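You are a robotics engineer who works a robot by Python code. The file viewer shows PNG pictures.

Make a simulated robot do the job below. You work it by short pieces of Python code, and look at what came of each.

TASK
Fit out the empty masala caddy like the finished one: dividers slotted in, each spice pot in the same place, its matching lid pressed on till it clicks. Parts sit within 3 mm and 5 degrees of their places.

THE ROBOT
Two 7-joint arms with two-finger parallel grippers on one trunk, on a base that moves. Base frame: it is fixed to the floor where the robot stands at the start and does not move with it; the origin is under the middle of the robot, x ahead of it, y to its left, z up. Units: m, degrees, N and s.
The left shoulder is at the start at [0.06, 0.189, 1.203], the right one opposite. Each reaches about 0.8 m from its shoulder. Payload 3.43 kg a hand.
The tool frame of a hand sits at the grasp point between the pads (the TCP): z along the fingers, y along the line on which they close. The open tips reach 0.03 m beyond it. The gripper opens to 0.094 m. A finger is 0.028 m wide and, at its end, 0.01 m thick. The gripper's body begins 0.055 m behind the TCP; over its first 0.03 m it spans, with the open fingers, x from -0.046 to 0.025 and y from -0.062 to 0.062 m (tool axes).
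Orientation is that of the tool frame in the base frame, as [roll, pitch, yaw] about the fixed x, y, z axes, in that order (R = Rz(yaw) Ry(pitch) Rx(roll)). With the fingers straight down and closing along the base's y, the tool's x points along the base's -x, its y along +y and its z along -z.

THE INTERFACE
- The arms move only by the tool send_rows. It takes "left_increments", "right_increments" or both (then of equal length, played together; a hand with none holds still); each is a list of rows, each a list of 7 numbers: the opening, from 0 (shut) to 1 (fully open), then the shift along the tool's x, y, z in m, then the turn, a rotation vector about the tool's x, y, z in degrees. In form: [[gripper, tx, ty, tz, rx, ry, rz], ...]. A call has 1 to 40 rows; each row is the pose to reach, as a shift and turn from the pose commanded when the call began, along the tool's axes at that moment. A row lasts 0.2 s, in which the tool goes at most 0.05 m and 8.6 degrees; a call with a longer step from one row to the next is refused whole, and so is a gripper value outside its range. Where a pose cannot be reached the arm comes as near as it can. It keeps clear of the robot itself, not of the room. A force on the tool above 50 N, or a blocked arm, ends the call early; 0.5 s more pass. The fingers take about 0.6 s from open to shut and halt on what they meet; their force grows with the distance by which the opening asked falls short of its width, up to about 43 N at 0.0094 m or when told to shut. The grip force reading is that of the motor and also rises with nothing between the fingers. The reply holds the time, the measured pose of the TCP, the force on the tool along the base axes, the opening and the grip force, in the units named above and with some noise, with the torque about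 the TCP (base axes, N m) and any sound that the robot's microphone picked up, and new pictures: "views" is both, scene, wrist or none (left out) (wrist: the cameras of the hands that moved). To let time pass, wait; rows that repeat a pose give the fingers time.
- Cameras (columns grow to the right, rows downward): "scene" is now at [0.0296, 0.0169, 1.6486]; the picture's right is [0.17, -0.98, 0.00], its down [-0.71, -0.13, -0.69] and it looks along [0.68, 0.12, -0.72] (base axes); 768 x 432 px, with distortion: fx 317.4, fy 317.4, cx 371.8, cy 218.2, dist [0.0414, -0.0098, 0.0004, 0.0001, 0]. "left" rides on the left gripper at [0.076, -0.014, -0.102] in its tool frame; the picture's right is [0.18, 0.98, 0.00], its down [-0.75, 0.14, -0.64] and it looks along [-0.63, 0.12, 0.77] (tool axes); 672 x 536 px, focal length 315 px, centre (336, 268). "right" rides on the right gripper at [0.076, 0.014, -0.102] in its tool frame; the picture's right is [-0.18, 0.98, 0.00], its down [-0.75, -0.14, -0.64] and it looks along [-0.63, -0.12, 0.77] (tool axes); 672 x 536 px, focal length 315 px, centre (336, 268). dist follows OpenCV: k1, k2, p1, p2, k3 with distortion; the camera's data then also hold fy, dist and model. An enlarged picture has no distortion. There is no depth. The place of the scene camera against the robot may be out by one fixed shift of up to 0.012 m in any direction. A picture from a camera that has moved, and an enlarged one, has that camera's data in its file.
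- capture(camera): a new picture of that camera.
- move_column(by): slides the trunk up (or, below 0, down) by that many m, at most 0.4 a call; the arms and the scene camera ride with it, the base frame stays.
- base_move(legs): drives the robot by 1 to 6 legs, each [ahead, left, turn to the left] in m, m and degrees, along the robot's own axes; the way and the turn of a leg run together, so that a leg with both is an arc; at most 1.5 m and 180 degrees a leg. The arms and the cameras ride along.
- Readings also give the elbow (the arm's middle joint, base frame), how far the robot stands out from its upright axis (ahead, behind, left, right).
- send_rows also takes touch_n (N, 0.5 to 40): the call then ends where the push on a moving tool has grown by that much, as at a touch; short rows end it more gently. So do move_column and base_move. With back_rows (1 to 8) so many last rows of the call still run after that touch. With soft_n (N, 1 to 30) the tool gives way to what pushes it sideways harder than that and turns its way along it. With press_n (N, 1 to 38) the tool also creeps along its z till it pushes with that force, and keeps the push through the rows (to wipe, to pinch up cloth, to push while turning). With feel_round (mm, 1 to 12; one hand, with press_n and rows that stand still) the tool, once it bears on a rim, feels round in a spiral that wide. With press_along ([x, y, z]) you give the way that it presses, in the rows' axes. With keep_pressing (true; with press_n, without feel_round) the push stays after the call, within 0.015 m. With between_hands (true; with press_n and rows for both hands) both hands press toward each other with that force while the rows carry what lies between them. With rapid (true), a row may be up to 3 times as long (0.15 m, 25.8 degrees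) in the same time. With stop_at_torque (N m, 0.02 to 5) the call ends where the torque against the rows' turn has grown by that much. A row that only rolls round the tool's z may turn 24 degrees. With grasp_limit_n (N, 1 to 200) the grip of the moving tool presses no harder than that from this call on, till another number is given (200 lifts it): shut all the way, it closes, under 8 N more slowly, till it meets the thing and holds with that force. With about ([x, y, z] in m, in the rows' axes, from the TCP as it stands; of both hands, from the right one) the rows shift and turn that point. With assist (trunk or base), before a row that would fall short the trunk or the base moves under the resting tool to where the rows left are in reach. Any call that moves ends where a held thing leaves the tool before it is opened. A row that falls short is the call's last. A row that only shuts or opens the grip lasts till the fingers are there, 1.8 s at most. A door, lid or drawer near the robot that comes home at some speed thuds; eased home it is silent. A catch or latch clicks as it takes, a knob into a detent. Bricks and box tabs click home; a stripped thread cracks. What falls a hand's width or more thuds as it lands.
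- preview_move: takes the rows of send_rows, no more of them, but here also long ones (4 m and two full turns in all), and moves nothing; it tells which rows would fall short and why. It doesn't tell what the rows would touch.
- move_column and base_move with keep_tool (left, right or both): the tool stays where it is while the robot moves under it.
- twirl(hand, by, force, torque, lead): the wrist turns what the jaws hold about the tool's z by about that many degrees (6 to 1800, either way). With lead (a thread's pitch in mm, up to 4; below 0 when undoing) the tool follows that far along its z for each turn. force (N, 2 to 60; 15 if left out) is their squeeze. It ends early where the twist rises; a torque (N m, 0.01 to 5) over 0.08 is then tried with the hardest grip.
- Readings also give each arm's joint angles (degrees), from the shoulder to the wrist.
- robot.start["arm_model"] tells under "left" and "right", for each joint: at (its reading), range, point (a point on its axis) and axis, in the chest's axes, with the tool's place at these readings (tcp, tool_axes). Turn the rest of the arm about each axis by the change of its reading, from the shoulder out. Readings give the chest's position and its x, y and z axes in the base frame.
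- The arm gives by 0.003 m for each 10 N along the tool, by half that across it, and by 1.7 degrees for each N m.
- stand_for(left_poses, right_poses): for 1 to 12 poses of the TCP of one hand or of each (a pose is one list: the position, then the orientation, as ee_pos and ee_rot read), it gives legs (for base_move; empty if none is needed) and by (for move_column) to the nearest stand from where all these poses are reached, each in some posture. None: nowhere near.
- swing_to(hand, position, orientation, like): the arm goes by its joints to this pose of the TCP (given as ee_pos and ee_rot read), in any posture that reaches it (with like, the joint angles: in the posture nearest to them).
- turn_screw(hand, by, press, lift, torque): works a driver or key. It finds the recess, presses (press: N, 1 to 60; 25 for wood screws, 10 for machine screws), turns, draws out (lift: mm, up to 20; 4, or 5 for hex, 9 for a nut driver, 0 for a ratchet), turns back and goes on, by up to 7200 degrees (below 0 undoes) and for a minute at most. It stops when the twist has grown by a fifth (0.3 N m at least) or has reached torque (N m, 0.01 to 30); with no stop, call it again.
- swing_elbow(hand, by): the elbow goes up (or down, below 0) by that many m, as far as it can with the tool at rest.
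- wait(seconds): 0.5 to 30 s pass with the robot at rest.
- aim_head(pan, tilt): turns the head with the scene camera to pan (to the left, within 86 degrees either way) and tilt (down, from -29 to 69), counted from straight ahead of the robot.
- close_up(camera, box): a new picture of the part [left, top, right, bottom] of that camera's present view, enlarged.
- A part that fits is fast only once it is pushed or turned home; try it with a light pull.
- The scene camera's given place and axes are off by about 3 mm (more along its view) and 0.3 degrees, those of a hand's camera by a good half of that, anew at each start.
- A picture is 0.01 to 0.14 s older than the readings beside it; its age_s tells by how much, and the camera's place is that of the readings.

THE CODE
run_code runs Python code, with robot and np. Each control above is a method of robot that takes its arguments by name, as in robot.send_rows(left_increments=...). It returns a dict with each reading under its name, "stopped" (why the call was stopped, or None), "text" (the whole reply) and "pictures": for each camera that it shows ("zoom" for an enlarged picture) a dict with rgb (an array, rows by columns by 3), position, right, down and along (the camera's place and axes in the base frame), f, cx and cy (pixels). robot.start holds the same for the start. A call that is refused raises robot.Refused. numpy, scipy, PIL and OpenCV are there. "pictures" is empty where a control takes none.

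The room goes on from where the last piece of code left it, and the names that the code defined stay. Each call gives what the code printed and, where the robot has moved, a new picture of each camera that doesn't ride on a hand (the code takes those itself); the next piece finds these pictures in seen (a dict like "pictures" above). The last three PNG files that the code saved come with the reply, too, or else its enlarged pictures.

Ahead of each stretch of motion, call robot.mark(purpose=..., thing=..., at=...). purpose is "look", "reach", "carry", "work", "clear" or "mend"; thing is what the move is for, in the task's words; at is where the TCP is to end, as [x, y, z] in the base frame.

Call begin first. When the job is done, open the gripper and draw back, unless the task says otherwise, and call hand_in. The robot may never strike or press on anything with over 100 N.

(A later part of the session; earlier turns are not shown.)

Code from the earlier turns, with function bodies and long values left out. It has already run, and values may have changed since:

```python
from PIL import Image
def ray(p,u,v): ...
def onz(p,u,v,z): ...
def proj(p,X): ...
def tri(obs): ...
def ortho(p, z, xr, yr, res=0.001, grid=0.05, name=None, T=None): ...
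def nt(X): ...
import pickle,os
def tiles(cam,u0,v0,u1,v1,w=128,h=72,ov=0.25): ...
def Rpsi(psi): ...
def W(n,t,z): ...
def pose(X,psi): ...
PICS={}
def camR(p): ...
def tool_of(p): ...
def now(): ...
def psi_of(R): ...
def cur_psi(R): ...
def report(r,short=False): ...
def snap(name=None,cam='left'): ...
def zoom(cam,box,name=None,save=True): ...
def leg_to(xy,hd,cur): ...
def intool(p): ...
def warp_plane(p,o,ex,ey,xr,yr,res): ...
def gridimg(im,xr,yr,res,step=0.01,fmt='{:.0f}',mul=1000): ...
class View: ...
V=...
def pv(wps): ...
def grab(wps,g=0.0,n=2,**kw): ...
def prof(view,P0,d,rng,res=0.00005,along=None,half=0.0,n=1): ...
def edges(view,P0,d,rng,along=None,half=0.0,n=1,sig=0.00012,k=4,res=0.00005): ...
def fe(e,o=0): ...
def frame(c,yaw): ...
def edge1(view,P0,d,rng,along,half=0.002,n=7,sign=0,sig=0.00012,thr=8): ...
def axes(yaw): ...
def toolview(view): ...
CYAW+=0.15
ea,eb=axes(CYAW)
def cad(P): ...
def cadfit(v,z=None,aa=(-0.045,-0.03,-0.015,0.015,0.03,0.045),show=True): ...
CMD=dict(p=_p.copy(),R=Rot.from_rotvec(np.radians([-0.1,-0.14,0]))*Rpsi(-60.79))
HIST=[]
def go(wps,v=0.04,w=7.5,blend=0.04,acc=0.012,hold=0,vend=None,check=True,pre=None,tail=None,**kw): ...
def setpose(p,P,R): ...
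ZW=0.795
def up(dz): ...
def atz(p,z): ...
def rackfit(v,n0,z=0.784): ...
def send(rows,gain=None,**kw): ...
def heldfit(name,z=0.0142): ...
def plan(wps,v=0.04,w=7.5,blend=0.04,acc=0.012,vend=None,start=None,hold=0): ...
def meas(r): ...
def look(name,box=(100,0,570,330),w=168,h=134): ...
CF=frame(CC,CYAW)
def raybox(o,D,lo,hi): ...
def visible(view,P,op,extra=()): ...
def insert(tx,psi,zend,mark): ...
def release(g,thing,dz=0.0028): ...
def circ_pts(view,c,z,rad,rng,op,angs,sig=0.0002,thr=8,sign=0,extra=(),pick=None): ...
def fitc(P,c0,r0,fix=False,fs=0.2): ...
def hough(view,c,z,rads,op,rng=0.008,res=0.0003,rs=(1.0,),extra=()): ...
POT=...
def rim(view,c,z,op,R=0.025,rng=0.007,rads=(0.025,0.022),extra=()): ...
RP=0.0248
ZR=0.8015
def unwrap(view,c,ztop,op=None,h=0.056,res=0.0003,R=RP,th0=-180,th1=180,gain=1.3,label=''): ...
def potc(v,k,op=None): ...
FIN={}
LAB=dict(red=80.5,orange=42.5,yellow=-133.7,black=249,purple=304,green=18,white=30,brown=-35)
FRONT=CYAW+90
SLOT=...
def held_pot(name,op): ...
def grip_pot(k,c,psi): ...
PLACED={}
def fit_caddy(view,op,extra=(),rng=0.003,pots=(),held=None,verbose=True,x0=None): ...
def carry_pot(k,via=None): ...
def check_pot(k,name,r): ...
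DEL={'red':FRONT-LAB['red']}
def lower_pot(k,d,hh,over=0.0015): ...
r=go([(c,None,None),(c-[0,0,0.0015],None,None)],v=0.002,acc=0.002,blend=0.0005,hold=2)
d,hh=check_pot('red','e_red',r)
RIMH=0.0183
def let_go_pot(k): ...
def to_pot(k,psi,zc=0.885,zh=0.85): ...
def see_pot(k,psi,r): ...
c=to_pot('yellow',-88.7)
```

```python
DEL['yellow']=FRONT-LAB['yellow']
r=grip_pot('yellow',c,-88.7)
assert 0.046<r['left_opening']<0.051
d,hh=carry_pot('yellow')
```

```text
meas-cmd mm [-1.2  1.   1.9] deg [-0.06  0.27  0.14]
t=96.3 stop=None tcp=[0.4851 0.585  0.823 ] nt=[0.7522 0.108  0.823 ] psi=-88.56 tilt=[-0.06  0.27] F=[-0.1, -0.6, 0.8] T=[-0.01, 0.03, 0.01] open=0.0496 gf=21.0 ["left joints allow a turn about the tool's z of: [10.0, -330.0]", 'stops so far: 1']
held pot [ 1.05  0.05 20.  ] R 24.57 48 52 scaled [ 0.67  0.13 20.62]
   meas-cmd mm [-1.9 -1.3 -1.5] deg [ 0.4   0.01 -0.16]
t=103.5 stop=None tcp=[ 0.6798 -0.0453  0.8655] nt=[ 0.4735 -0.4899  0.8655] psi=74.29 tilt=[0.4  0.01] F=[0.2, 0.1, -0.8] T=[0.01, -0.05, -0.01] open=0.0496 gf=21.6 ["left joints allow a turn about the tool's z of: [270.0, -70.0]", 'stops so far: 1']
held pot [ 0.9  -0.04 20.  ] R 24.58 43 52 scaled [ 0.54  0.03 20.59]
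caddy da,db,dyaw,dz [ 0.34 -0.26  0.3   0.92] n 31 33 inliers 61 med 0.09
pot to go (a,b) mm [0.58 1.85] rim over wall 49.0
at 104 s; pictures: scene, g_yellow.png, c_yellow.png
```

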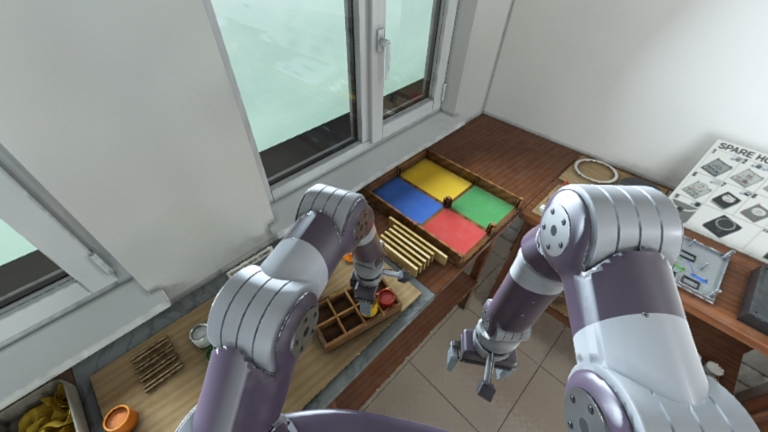

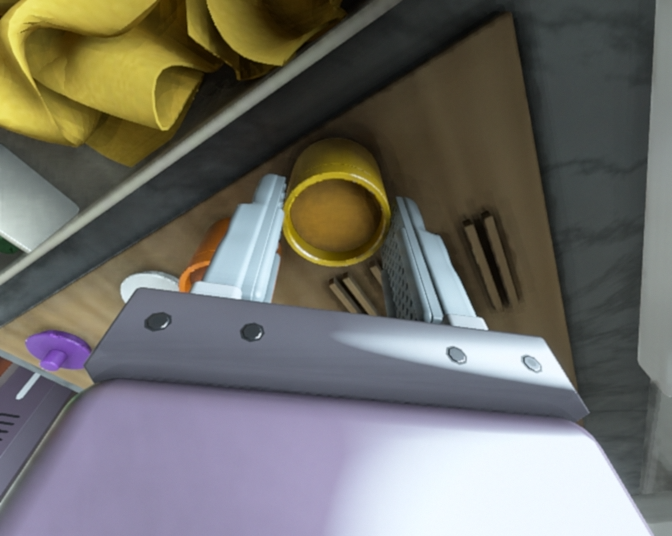

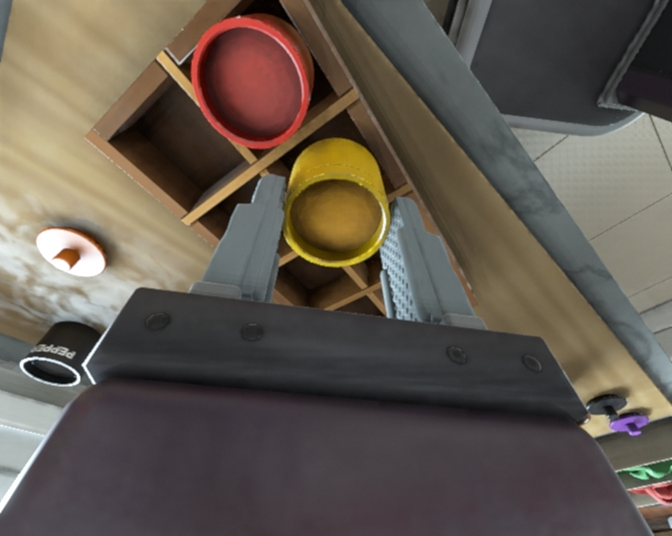

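```python
def lower_pot(k,d,hh,f=0.65):
    c=CMD['p']+d*f; ze=c[2]-(hh-RIMH)+0.003
    robot.mark(purpose='carry',thing=k+' spice pot',at=atz(c,ze-0.003).tolist())
    r=go([(atz(c,c[2]-0.004),None,None),(atz(c,ze),None,None)],v=0.005,acc=0.003,blend=0.003,hold=1,touch_n=5)
    d,hh=check_pot(k,'d_'+k,r)
    if r['stopped'] and hh>RIMH+0.003: return d,hh
    if np.linalg.norm(d)<0.0005: d=d*0
    c=CMD['p']+d*0.9; dz=hh-RIMH+0.0008
    r=go([(c-[0,0,dz*0.2],None,None),(c-[0,0,dz],None,None)],v=0.002,acc=0.002,blend=0.001,hold=2)
    return check_pot(k,'e_'+k,r)
V['c_yellow'].p.insert(0,zoom('left',[0,300,120,400],'black_lab',save=False))
d,hh=lower_pot('yellow',d,hh)
def placed_check(name,ks,op,x=None):
    v=V[name]; x=fit_caddy(v,op,pots=[(p,0.814) for p in PLACED.values()],verbose=False) if x is None else x
    for k in ks:
        goal=frame(CF(x[0]/1000,x[1]/1000,0),CYAW+x[2])(*SLOT[k],ZW+x[3]/1000+RIMH)
        c,R,ni,n=rim(v,goal,goal[2],op,R=RP,rads=(RP,0.0218),rng=0.004); e=c-goal
        print(k,'off (a,b) mm',(np.array([e@ea,e@eb])*1000).round(2),'R',round(R*1000,2),ni,n)
placed_check('c_yellow',['red'],0.0496,[0.34,-0.26,0.3,0.92])
```

```text
meas-cmd mm [0.6 1.5 1.4] deg [-0.06  0.17 -0.03]
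t=105.3 stop=None tcp=[ 0.6816 -0.0435  0.8392] nt=[ 0.4761 -0.4898  0.8392] psi=74.33 tilt=[-0.06  0.17] F=[-0.2, 0.6, -1.1] T=[0.01, -0.01, 0.01] open=0.0496 gf=22.0 ["left joints allow a turn about the tool's z of: [270.0, -70.0]", 'stops so far: 1']
held pot [ 0.89 -0.06 20.  ] R 24.58 43 52 scaled [ 0.53  0.01 20.59]
caddy da,db,dyaw,dz [-0.34 -1.13  0.25  1.1 ] n 28 34 inliers 56 med 0.12
pot to go (a,b) mm [ 0.23 -1.25] rim over wall 22.5
   meas-cmd mm [0.6 1.2 1.2] deg [-0.07  0.03 -0.05]
t=106.4 stop=None tcp=[ 0.6809 -0.0441  0.8345] nt=[ 0.4752 -0.4897  0.8345] psi=74.29 tilt=[-0.07  0.03] F=[-0.7, -0.3, 5.1] T=[0.01, -0.04, 0.0] open=0.0496 gf=21.4 ["left joints allow a turn about the tool's z of: [270.0, -70.0]", 'stops so far: 1']
held pot [ 0.91 -0.02 20.  ] R 24.6 46 52 scaled [ 0.59  0.04 20.51]
caddy da,db,dyaw,dz [-0.04 -0.22  0.25  0.95] n 28 30 inliers 54 med 0.11
pot to go (a,b) mm [0.34 0.51] rim over wall 18.0
red off (a,b) mm [0.88 0.61] R 24.58 53 60
at 106 s; pictures: scene, d_yellow.png, e_yellow.png
```

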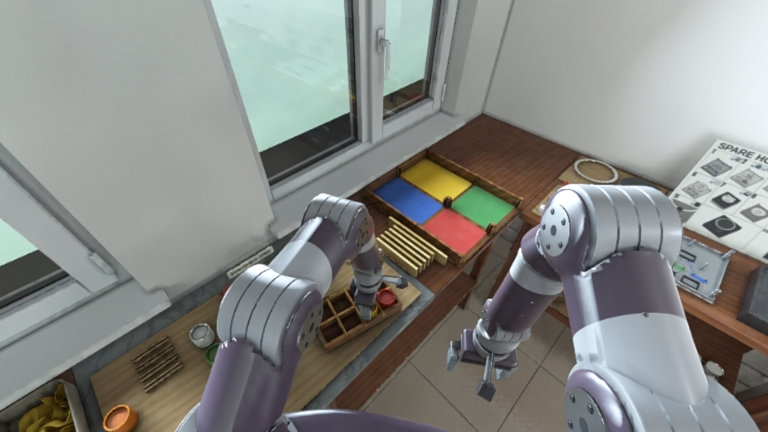

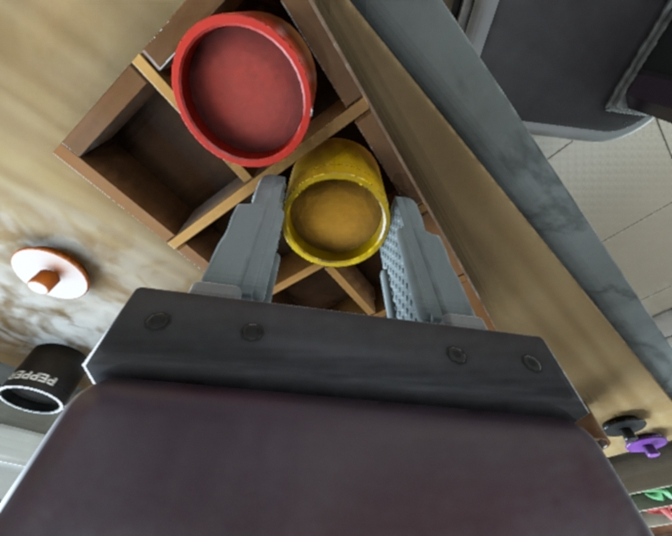

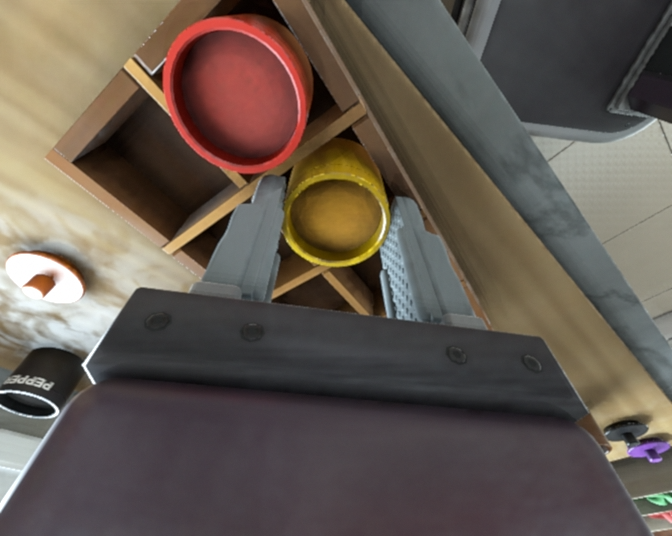

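```python
let_go_pot('yellow')
c=to_pot('brown',88)
print(r['left_joint angles'],HIST[-1][4]['left_joint angles'])
```

```text
meas-cmd mm [0.5 0.1 0.6] deg [-0.09  0.13 -0.03]
t=107.6 stop=None tcp=[ 0.6808 -0.0452  0.8344] nt=[ 0.4744 -0.4905  0.8344] psi=74.32 tilt=[-0.09  0.13] F=[-0.3, 0.1, 0.1] T=[-0.01, -0.03, 0.05] open=0.0555 gf=0.0 ["left joints allow a turn about the tool's z of: [270.0, -70.0]", 'stops so far: 1']
   meas-cmd mm [ 0.6  1.4 -0.2] deg [-0.04 -0.18 -0.27]
t=112.1 stop=None tcp=[0.4304 0.2848 0.8498] nt=[ 0.5102 -0.0778  0.8498] psi=87.73 tilt=[-0.04 -0.18] F=[0.3, 0.3, -0.6] T=[-0.01, 0.0, 0.02] open=0.0678 gf=0.0 ["left joints allow a turn about the tool's z of: [360.0, -130.0]", 'stops so far: 1']
rim [509.6789 -80.4822 801.5   ] 24.592918771253107 52 60 scaled [509.8654 -80.2163 800.8451] was [508.8 -78.4 801.5]
[80.1, 70.6, 18.8, 53.1, -0.4, 37.4, -156.6] [64.3, 24.4, 59.2, 107.3, -0.8, -10.9, 35.9]
at 112 s; pictures: scene, p_brown.png, rim.png
```

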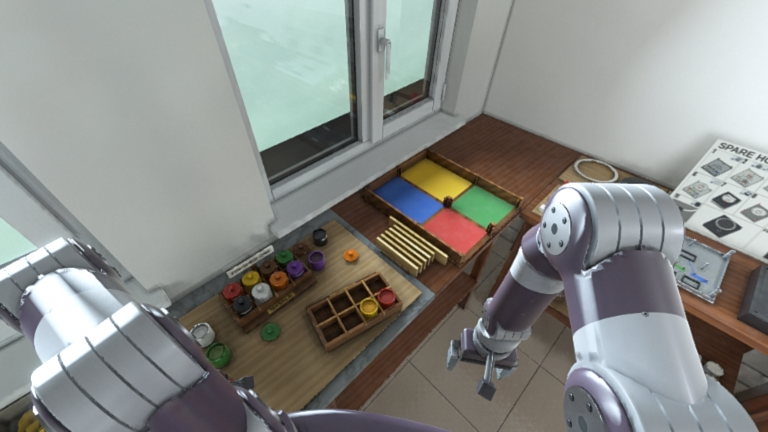

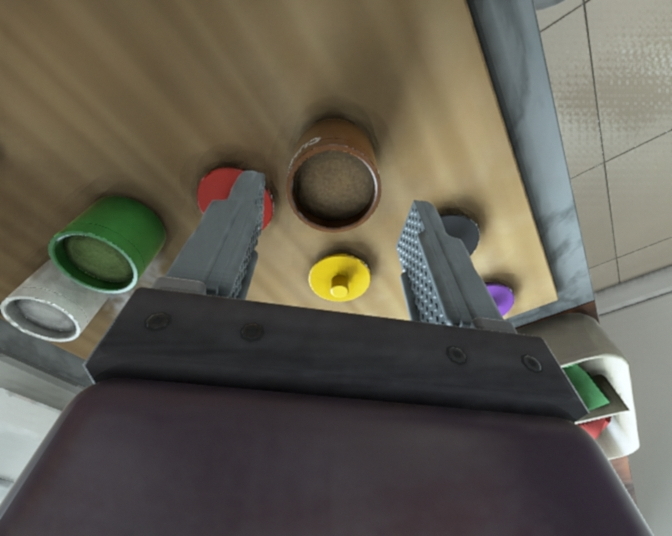

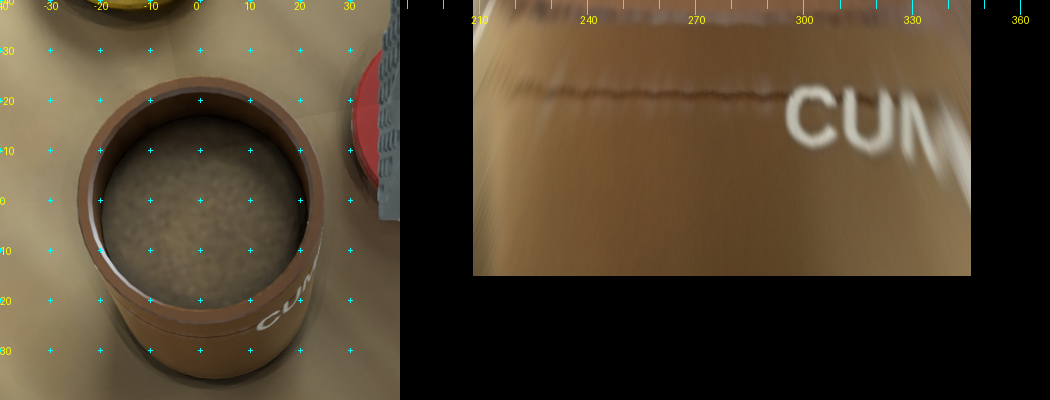

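```python
LAB['brown']=-31;DEL['brown']=FRONT-LAB['brown']
r=grip_pot('brown',c,82)
assert 0.046<r['left_opening']<0.051
d,hh=carry_pot('brown')
```

```text
meas-cmd mm [-1.5 -1.2  0.5] deg [0.08 0.29 0.44]
t=114.9 stop=None tcp=[0.4307 0.2822 0.8213] nt=[ 0.5087 -0.0799  0.8213] psi=82.44 tilt=[0.08 0.29] F=[-1.2, 0.0, -0.1] T=[-0.02, -0.02, -0.01] open=0.0491 gf=21.5 ["left joints allow a turn about the tool's z of: [200.0, -140.0]", 'stops so far: 1']
held pot [-0.72  0.35 20.  ] R 25.01 48 52 scaled [ 0.24  0.17 18.48]
   meas-cmd mm [-1.1 -2.3 -0.1] deg [-0.08  0.07  0.28]
t=118.9 stop=None tcp=[0.6512 0.0048 0.8669] nt=[ 0.486  -0.4335  0.8669] psi=143.03 tilt=[-0.08  0.07] F=[0.8, -0.5, -0.7] T=[-0.03, 0.03, 0.01] open=0.0491 gf=21.6 ["left joints allow a turn about the tool's z of: [330.0, -10.0]", 'stops so far: 1']
held pot [-0.85 -0.02 20.  ] R 24.84 45 52 scaled [-0.43 -0.1  19.33]
caddy da,db,dyaw,dz [-0.   -0.59  0.42  0.98] n 35 49 inliers 78 med 0.1
pot to go (a,b) mm [-0.57  1.42] rim over wall 51.6
at 119 s; pictures: scene, g_brown.png, c_brown.png
```

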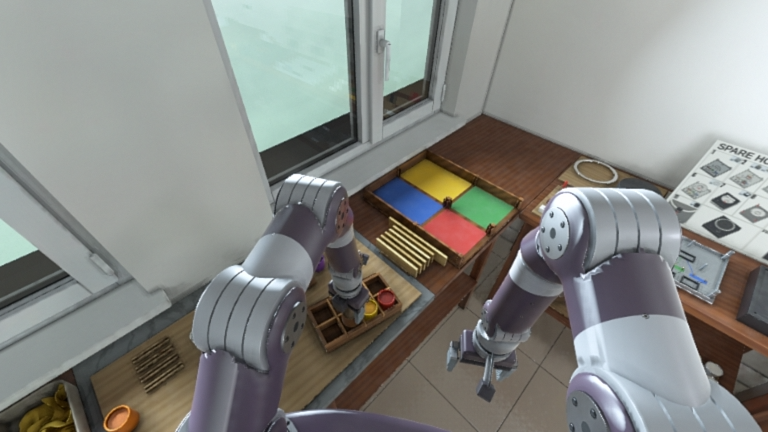

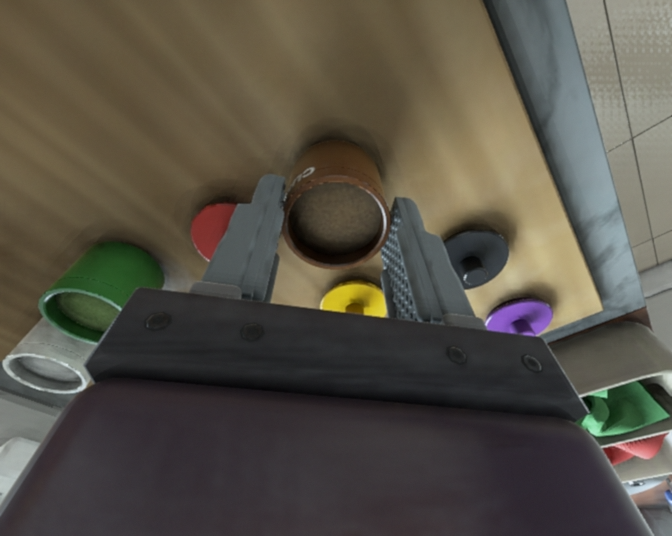

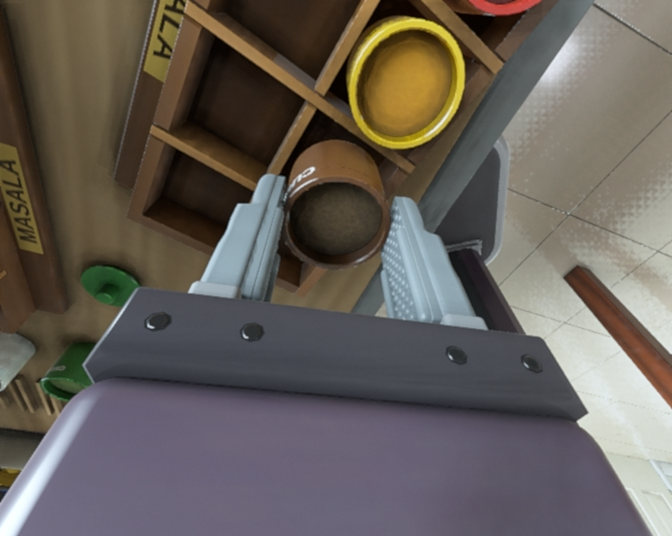

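```python
d,hh=lower_pot('brown',d,hh,f=0.4)
```

```text
meas-cmd mm [1.8 1.8 0.6] deg [-0.06  0.04  0.01]
t=120.9 stop=None tcp=[0.6535 0.007  0.8372] nt=[ 0.4891 -0.4334  0.8372] psi=142.93 tilt=[-0.06  0.04] F=[0.1, -0.2, -1.5] T=[0.0, 0.01, 0.01] open=0.0491 gf=22.2 ["left joints allow a turn about the tool's z of: [330.0, -10.0]", 'stops so far: 1']
held pot [-0.75  0.35 20.  ] R 25.09 41 52 scaled [ 0.44  0.13 18.1 ]
caddy da,db,dyaw,dz [-0.22  0.83  0.35  1.94] n 30 42 inliers 67 med 0.08
pot to go (a,b) mm [-0.83 -0.32] rim over wall 22.2
   meas-cmd mm [-0.5  0.8  0.6] deg [-0.09  0.02  0.03]
t=122.0 stop=None tcp=[0.6512 0.0072 0.8328] nt=[ 0.4876 -0.4317  0.8328] psi=142.95 tilt=[-0.09  0.02] F=[-0.7, 0.2, 0.0] T=[0.0, 0.01, 0.0] open=0.0491 gf=21.4 ["left joints allow a turn about the tool's z of: [330.0, -10.0]", 'stops so far: 1']
held pot [-0.75  0.32 20.  ] R 25.1 44 52 scaled [ 0.46  0.1  18.07]
caddy da,db,dyaw,dz [-1.3  -1.13  0.37  1.39] n 31 42 inliers 67 med 0.08
pot to go (a,b) mm [-0.63 -0.44] rim over wall 18.3
at 122 s; pictures: scene, d_brown.png, e_brown.png
```

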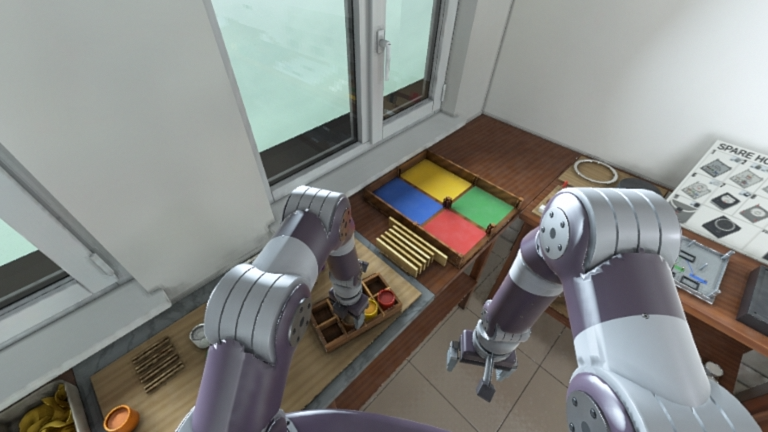

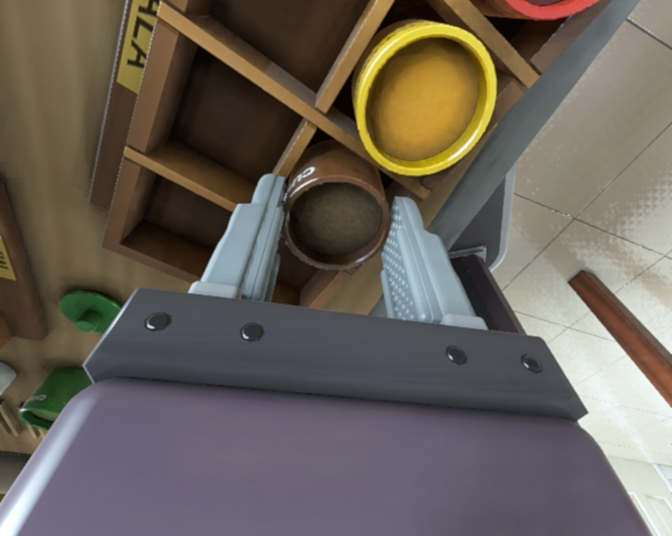

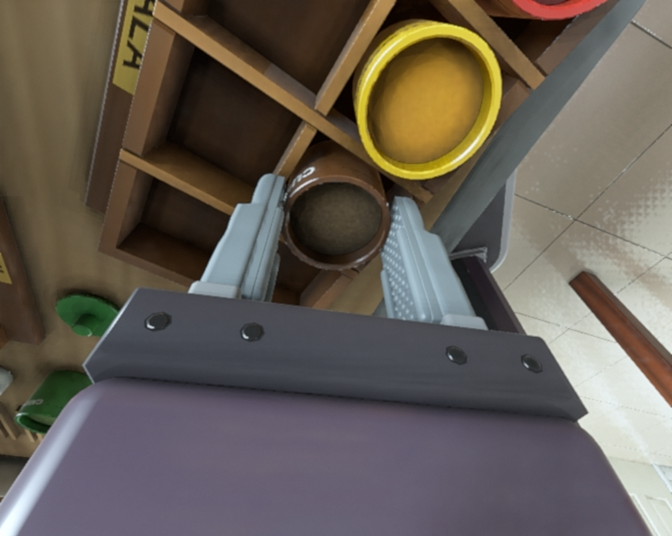

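```python
V['e_brown'].p.insert(0,zoom('left',[0,330,125,430],'green_lab'))
v=V['e_brown']
Image.fromarray(unwrap(View([v.p[0]],'left'),POT['green'],ZR,res=0.00012,th0=-110,th1=60,h=0.05,gain=1.6)).save('lab.png')
let_go_pot('brown')
c=to_pot('orange',78)
os.utime('lab.png')
```

```text
meas-cmd mm [ 2.2 -0.5 -0.3] deg [-0.03  0.05  0.01]
t=122.8 stop=None tcp=[0.6537 0.0062 0.8325] nt=[ 0.4888 -0.4342  0.8325] psi=142.93 tilt=[-0.03  0.05] F=[0.0, 0.2, 0.4] T=[0.01, 0.03, 0.01] open=0.0555 gf=0.1 ["left joints allow a turn about the tool's z of: [330.0, -10.0]", 'stops so far: 1']
   meas-cmd mm [ 1.4  2.  -1.6] deg [-0.09 -0.18  0.04]
t=127.4 stop=None tcp=[0.4355 0.5288 0.8484] nt=[0.6777 0.0997 0.8484] psi=78.04 tilt=[-0.09 -0.18] F=[0.3, -0.5, 1.1] T=[-0.02, 0.0, 0.0] open=0.0675 gf=0.0 ["left joints allow a turn about the tool's z of: [170.0, -160.0]", 'stops so far: 1']
rim [675.9381  98.393  801.5   ] 24.57977706171523 59 60 scaled [676.1911  98.6582 800.7712] was [675.4  99.2 801.5]
at 127 s; pictures: scene, p_orange.png, lab.png, rim.png
```

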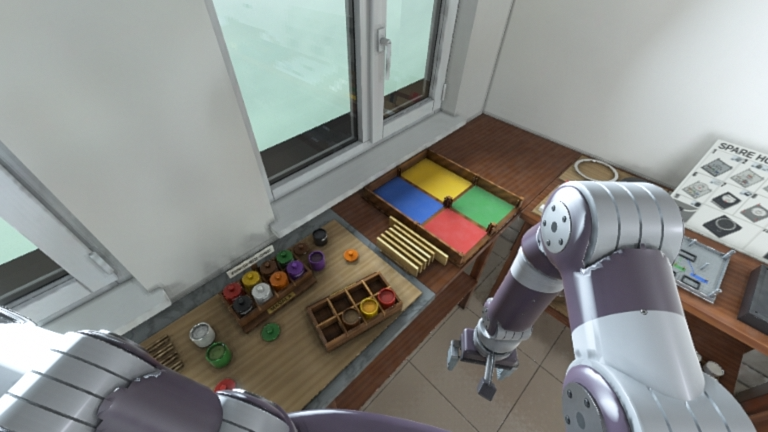

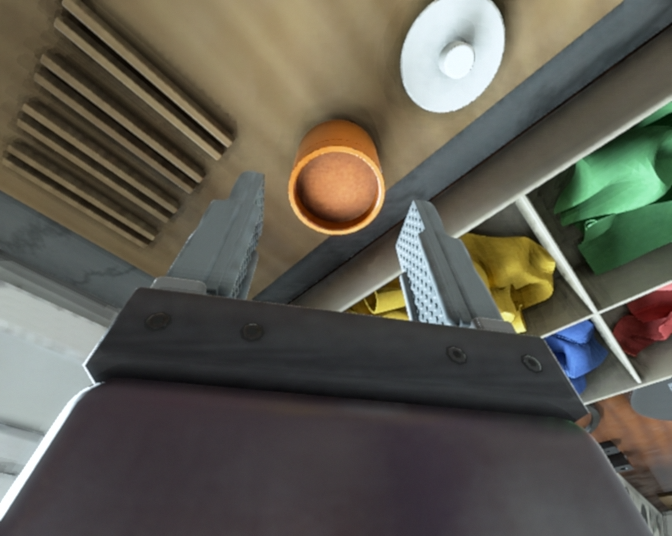

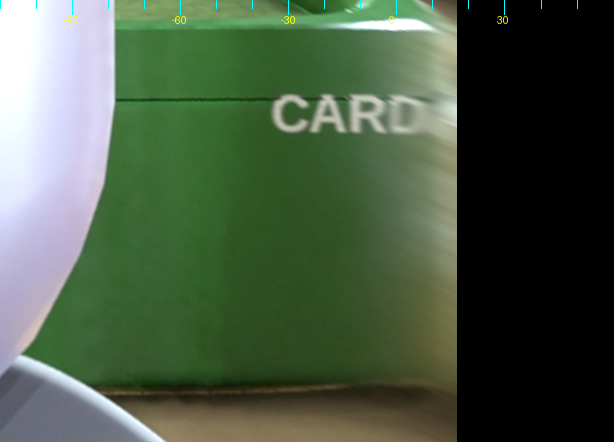

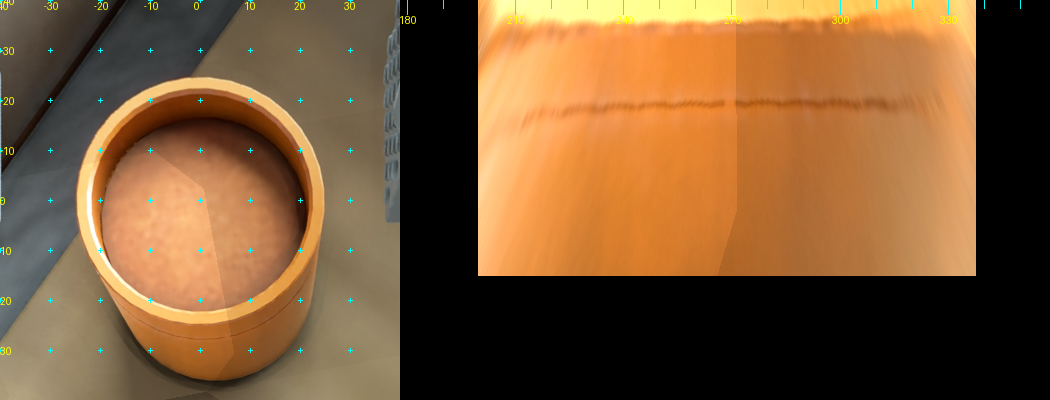

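```python
LAB['green']=10
Image.fromarray(unwrap(V['p_yellow'],POT['orange'],ZR,res=0.00012,th0=-40,th1=130,h=0.03,gain=1.3)).save('lab.png')
DEL['orange']=FRONT-LAB['orange']
r=grip_pot('orange',c,78)
assert 0.046<r['left_opening']<0.051
d,hh=carry_pot('orange')
```

```text
meas-cmd mm [ 2.2 -0.9  1.9] deg [ 0.04 -0.   -0.46]
t=129.7 stop=None tcp=[0.4377 0.5267 0.8227] nt=[0.678  0.0967 0.8227] psi=77.54 tilt=[ 0.04 -0.  ] F=[0.4, -0.3, 0.1] T=[0.01, -0.05, 0.03] open=0.0489 gf=19.4 ["left joints allow a turn about the tool's z of: [170.0, -160.0]", 'stops so far: 1']
held pot [ 1.29  0.06 20.  ] R 24.47 52 52 scaled [ 0.59  0.2  21.15]
   meas-cmd mm [-1.8  1.4  1.4] deg [ 0.09 -0.09  0.21]
t=134.6 stop=None tcp=[0.7026 0.0375 0.8684] nt=[ 0.546  -0.4437  0.8684] psi=64.56 tilt=[ 0.1  -0.09] F=[0.1, 0.4, -0.5] T=[0.01, 0.0, -0.01] open=0.0489 gf=20.2 ["left joints allow a turn about the tool's z of: [240.0, -90.0]", 'stops so far: 1']
held pot [ 1.27  0.15 20.  ] R 24.47 40 52 scaled [ 0.56  0.29 21.15]
caddy da,db,dyaw,dz [-0.45 -0.24  0.36  1.16] n 38 56 inliers 88 med 0.1
pot to go (a,b) mm [1.54 0.38] rim over wall 51.0
at 135 s; pictures: scene, lab.png, g_orange.png, c_orange.png
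```

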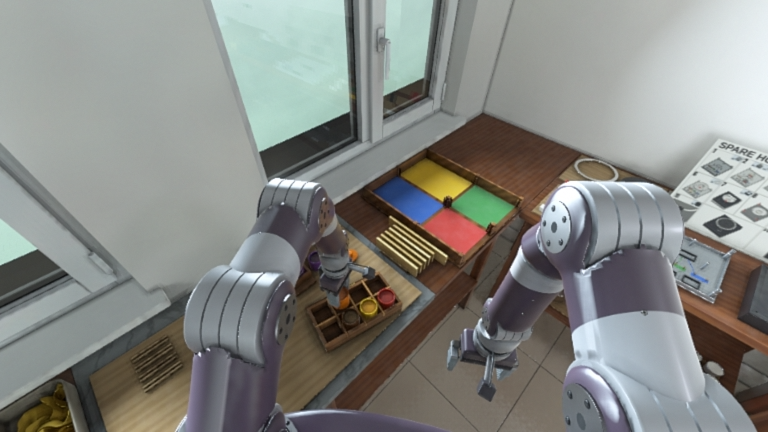

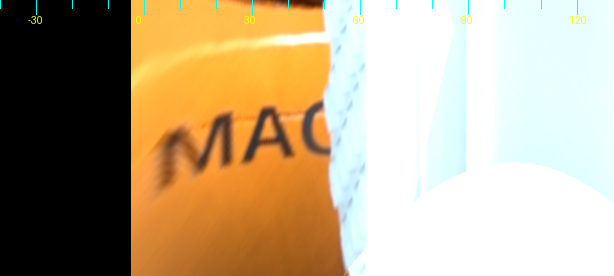

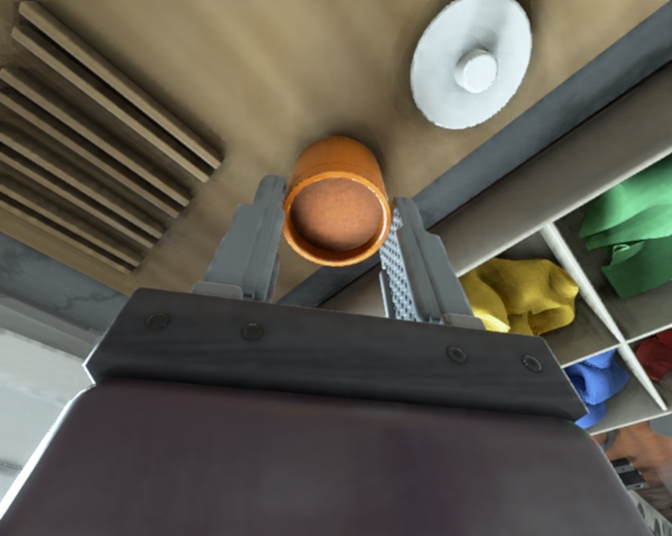

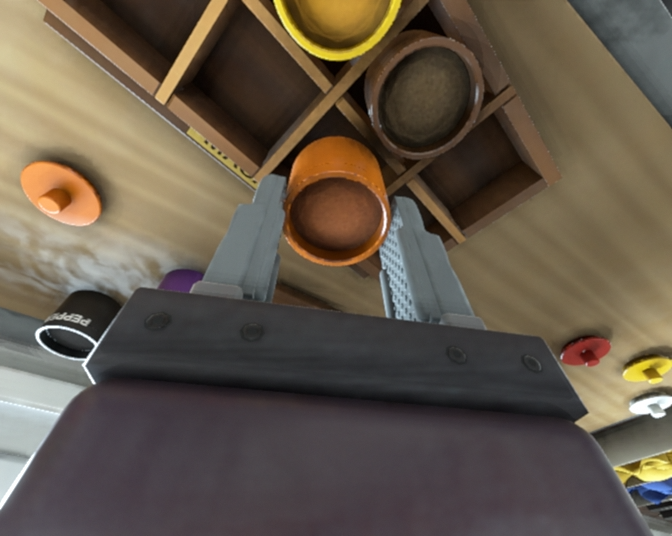

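```python
CYAW+=0.3;CC=CF(-0.0002,-0.0004,0);CF=frame(CC,CYAW);ea,eb=axes(CYAW);FRONT=CYAW+90;ZW=0.7958
d,hh=lower_pot('orange',d,hh,f=0.5)
```

```text
meas-cmd mm [ 0.3 -1.1 -0.8] deg [ 0.15 -0.12  0.14]
t=136.7 stop=None tcp=[0.7034 0.0358 0.8378] nt=[ 0.5455 -0.4456  0.8378] psi=64.62 tilt=[ 0.15 -0.12] F=[-0.9, -0.3, -1.2] T=[0.0, 0.01, 0.01] open=0.0489 gf=19.3 ["left joints allow a turn about the tool's z of: [240.0, -90.0]", 'stops so far: 1']
held pot [ 1.51  0.06 20.  ] R 24.71 51 52 scaled [ 1.54  0.05 19.95]
caddy da,db,dyaw,dz [-0.03  0.58  0.15  0.47] n 31 51 inliers 77 med 0.1
pot to go (a,b) mm [-0.91  1.45] rim over wall 21.6
   meas-cmd mm [ 0.1 -1.7 -0.3] deg [ 0.21 -0.13  0.01]
t=137.8 stop=None tcp=[0.7041 0.0362 0.8339] nt=[ 0.5462 -0.4457  0.8339] psi=64.54 tilt=[ 0.21 -0.13] F=[-0.2, 0.2, 0.7] T=[0.0, -0.01, -0.02] open=0.0489 gf=20.0 ["left joints allow a turn about the tool's z of: [240.0, -90.0]", 'stops so far: 1']
held pot [ 1.51  0.04 20.  ] R 24.71 52 52 scaled [ 1.54  0.04 19.94]
caddy da,db,dyaw,dz [-0.29 -0.05  0.05  0.06] n 31 52 inliers 77 med 0.1
pot to go (a,b) mm [-1.04  0.1 ] rim over wall 18.1
at 138 s; pictures: scene, d_orange.png, e_orange.png
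```

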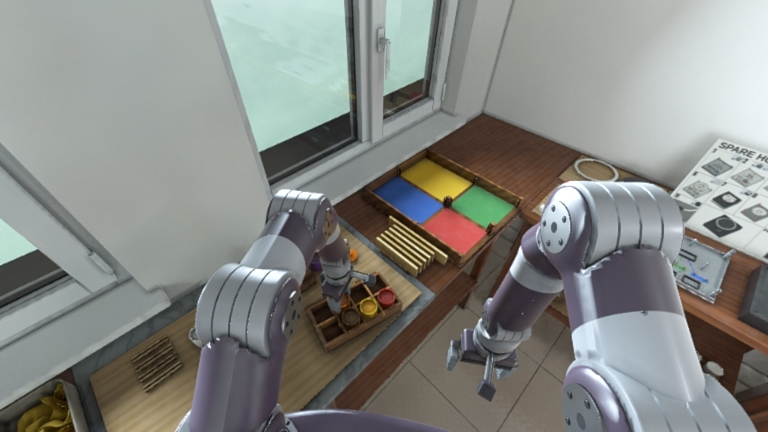

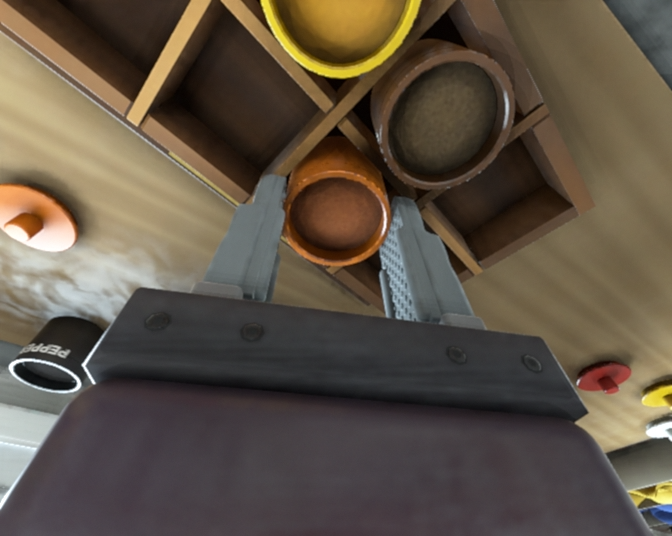

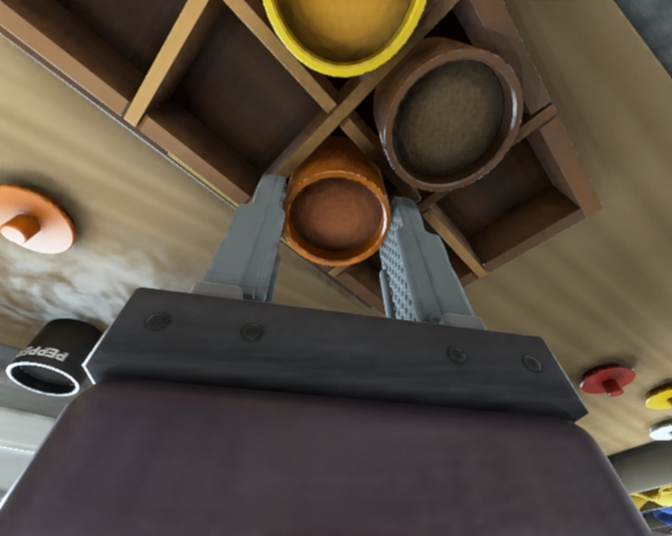

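```python
let_go_pot('orange')
c=to_pot('green',-100)
```

```text
meas-cmd mm [ 0.8 -2.4 -0.2] deg [ 0.09  0.05 -0.5 ]
t=138.5 stop=None tcp=[0.7048 0.035  0.8344] nt=[ 0.546  -0.4471  0.8344] psi=64.02 tilt=[0.09 0.05] F=[0.2, -0.8, -0.1] T=[-0.01, 0.01, 0.0] open=0.0546 gf=0.0 ["left joints allow a turn about the tool's z of: [240.0, -90.0]", 'stops so far: 1']
   meas-cmd mm [ 1.3  1.  -0.9] deg [-0.39  0.27 -0.05]
t=145.2 stop=None tcp=[0.5707 0.3536 0.8491] nt=[ 0.6604 -0.1209  0.8491] psi=-100.05 tilt=[-0.39  0.28] F=[0.5, -0.2, -0.3] T=[-0.02, 0.01, -0.01] open=0.0666 gf=0.0 ["left joints allow a turn about the tool's z of: [30.0, -310.0]", 'stops so far: 1']
rim [ 660.3283 -120.9808  801.5   ] 24.931759718752836 53 60 scaled [ 660.8155 -120.4426  802.886 ] was [ 658.8 -120.8  801.5]
at 145 s; pictures: scene, p_green.png, rim.png
```

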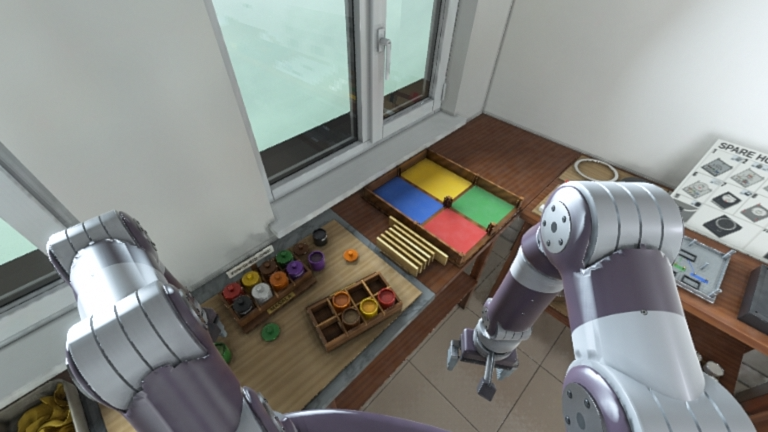

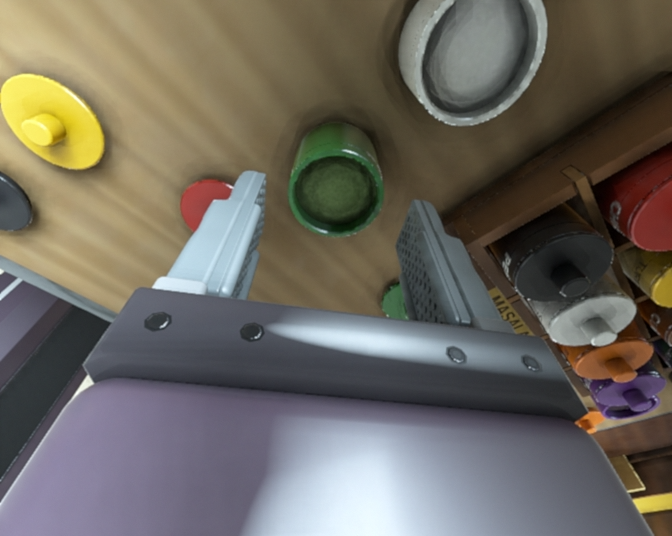

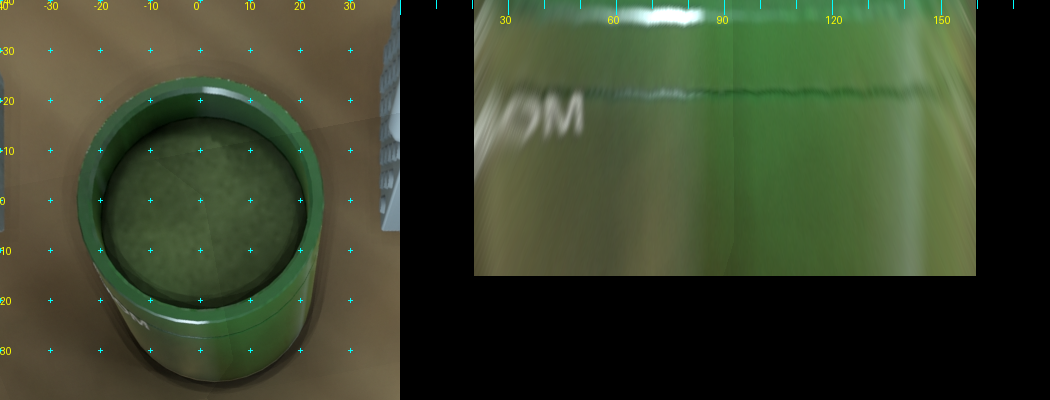

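```python
LAB['green']=8;DEL['green']=FRONT-LAB['green']
V['p_green'].p+=tiles('left',440,120,672,430,w=168,h=134); V['p_green'].p.append(PICS['p_green'])
r=grip_pot('green',W(0.6604,-0.1208,0.8018),-100)
assert 0.046<r['left_opening']<0.051
d,hh=carry_pot('green')
```

```text
meas-cmd mm [-0.7 -2.   0.2] deg [-0.1   0.09 -0.11]
t=147.2 stop=None tcp=[0.5695 0.3511 0.822 ] nt=[ 0.6578 -0.122   0.822 ] psi=-100.11 tilt=[-0.1   0.09] F=[-0.4, 0.7, 1.2] T=[0.04, 0.02, 0.04] open=0.0492 gf=23.3 ["left joints allow a turn about the tool's z of: [30.0, -310.0]", 'stops so far: 1']
held pot [ 0.37 -0.01 20.  ] R 24.66 49 52 scaled [ 0.24  0.01 20.22]
   meas-cmd mm [-2.2 -0.1  0. ] deg [ 0.24  0.   -0.16]
t=151.1 stop=None tcp=[0.6207 0.0576 0.867 ] nt=[ 0.4987 -0.3739  0.867 ] psi=-78.67 tilt=[ 0.24 -0.  ] F=[-1.0, -1.6, 0.4] T=[0.0, -0.01, 0.02] open=0.0492 gf=23.7 ["left joints allow a turn about the tool's z of: [100.0, -240.0]", 'stops so far: 1']
held pot [ 0.29  0.12 20.  ] R 24.76 45 52 scaled [ 0.47  0.08 19.72]
caddy da,db,dyaw,dz [-0.43 -2.02 -0.12  0.44] n 25 26 inliers 46 med 0.09
pot to go (a,b) mm [ 0.88 -0.12] rim over wall 51.0
at 151 s; pictures: scene, g_green.png, c_green.png
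```

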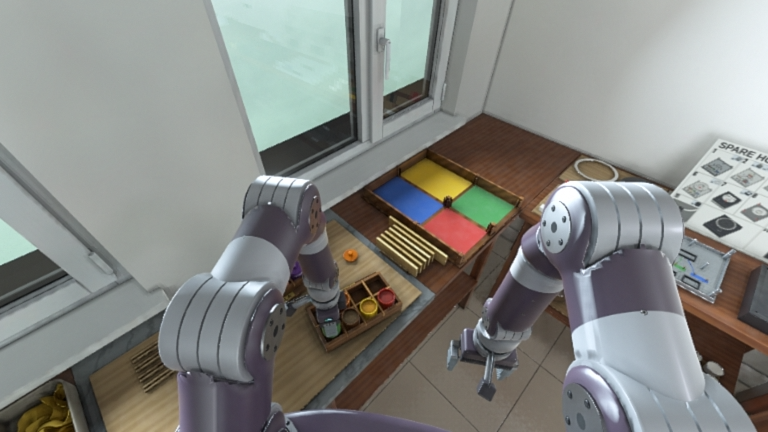

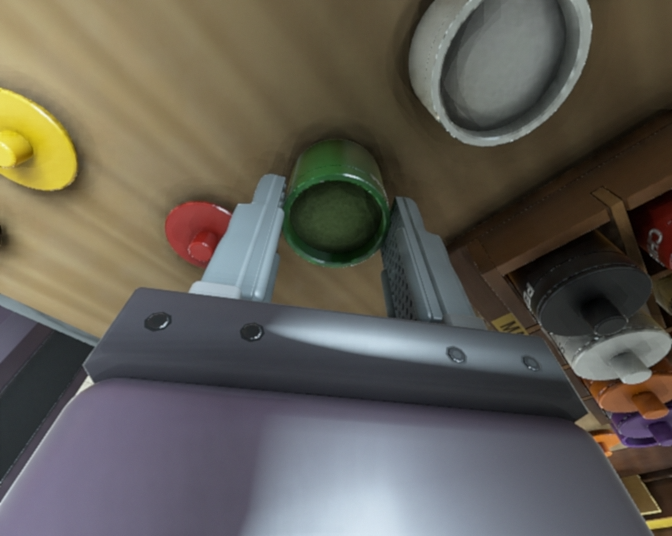

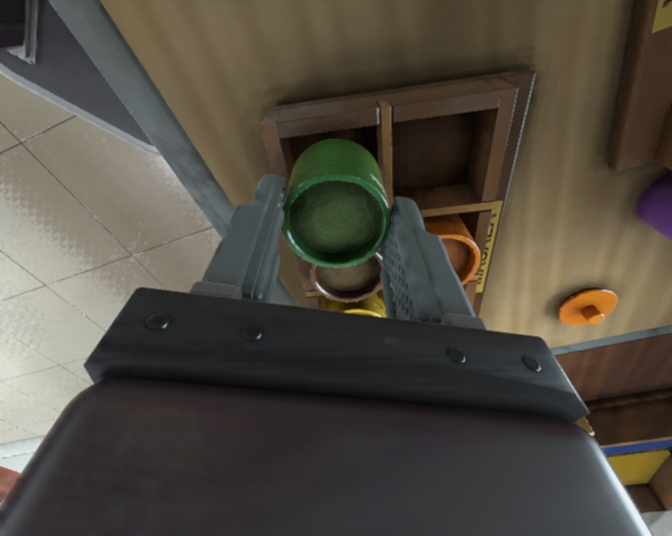

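```python
d,hh=lower_pot('green',d,hh,f=0.5)
```

```text
meas-cmd mm [0.4 0.6 0.1] deg [-0.26 -0.06 -0.1 ]
t=153.3 stop=None tcp=[0.6212 0.0578 0.8374] nt=[ 0.4993 -0.3741  0.8374] psi=-78.70 tilt=[-0.26 -0.06] F=[-0.1, -0.2, -0.5] T=[0.0, 0.0, 0.02] open=0.0492 gf=23.7 ["left joints allow a turn about the tool's z of: [100.0, -240.0]", 'stops so far: 1']
held pot [ 0.29  0.13 20.  ] R 24.76 46 52 scaled [ 0.48  0.1  19.7 ]
caddy da,db,dyaw,dz [-1.01 -0.43 -0.25  1.43] n 24 26 inliers 49 med 0.11
pot to go (a,b) mm [-0.27  1.23] rim over wall 20.4
   meas-cmd mm [ 1.5  0.6 -0.4] deg [-0.23  0.05  0.04]
t=154.2 stop=None tcp=[0.6234 0.0588 0.834 ] nt=[ 0.5015 -0.3748  0.834 ] psi=-78.59 tilt=[-0.23  0.05] F=[0.1, 1.4, -0.3] T=[-0.02, 0.01, 0.01] open=0.0492 gf=23.1 ["left joints allow a turn about the tool's z of: [260.0, -240.0]", 'stops so far: 1']
held pot [ 0.29  0.12 20.  ] R 24.77 48 52 scaled [ 0.5   0.08 19.66]
caddy da,db,dyaw,dz [-0.55  0.27 -0.09 -0.01] n 23 24 inliers 44 med 0.11
pot to go (a,b) mm [ 0.19 -0.57] rim over wall 18.5
at 154 s; pictures: scene, d_green.png, e_green.png
```

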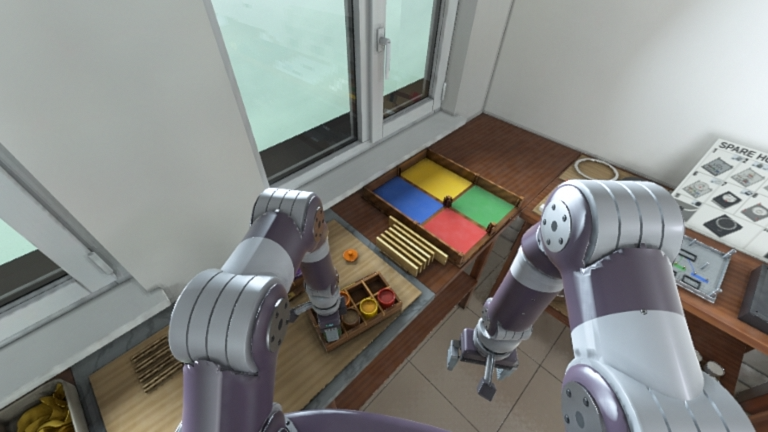

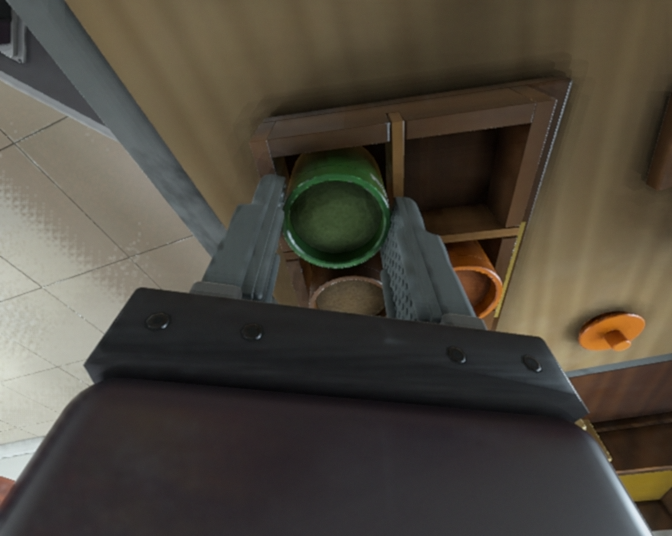

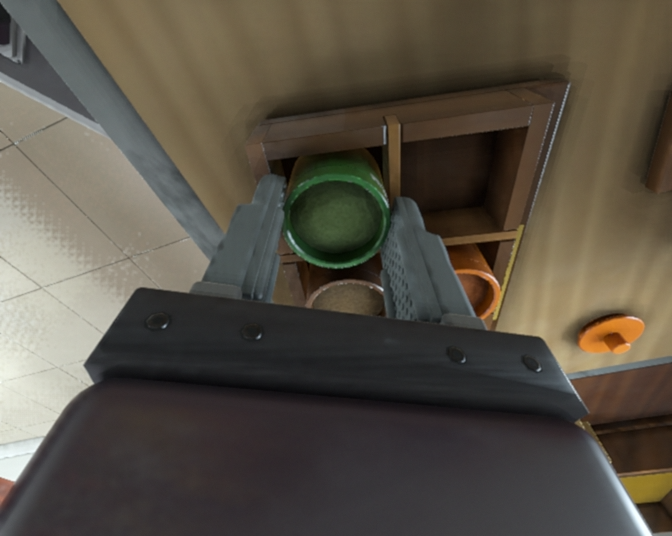

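```python
let_go_pot('green')
c=to_pot('white',-108)
```

```text
meas-cmd mm [ 0.3  0.  -0.6] deg [0.23 0.05 0.06]
t=154.7 stop=None tcp=[0.6225 0.0583 0.8342] nt=[ 0.5006 -0.3746  0.8342] psi=-78.56 tilt=[0.23 0.05] F=[0.1, 1.0, -0.2] T=[-0.03, 0.01, 0.0] open=0.0552 gf=0.1 ["left joints allow a turn about the tool's z of: [260.0, -240.0]", 'stops so far: 1']
   meas-cmd mm [-0.1  0.2  0.3] deg [0.05 0.09 0.06]
t=158.9 stop=None tcp=[0.6252 0.4136 0.8503] nt=[ 0.741  -0.113   0.8503] psi=-107.94 tilt=[0.05 0.09] F=[-0.2, 0.5, -1.0] T=[0.0, 0.0, -0.01] open=0.0673 gf=0.0 ["left joints allow a turn about the tool's z of: [20.0, -320.0]", 'stops so far: 1']
rim [ 742.3662 -113.1795  801.5   ] 24.71868361875831 56 60 scaled [ 742.4097 -113.1417  801.6141] was [ 740.9 -113.2  801.5]
at 159 s; pictures: scene, p_white.png, rim.png
```

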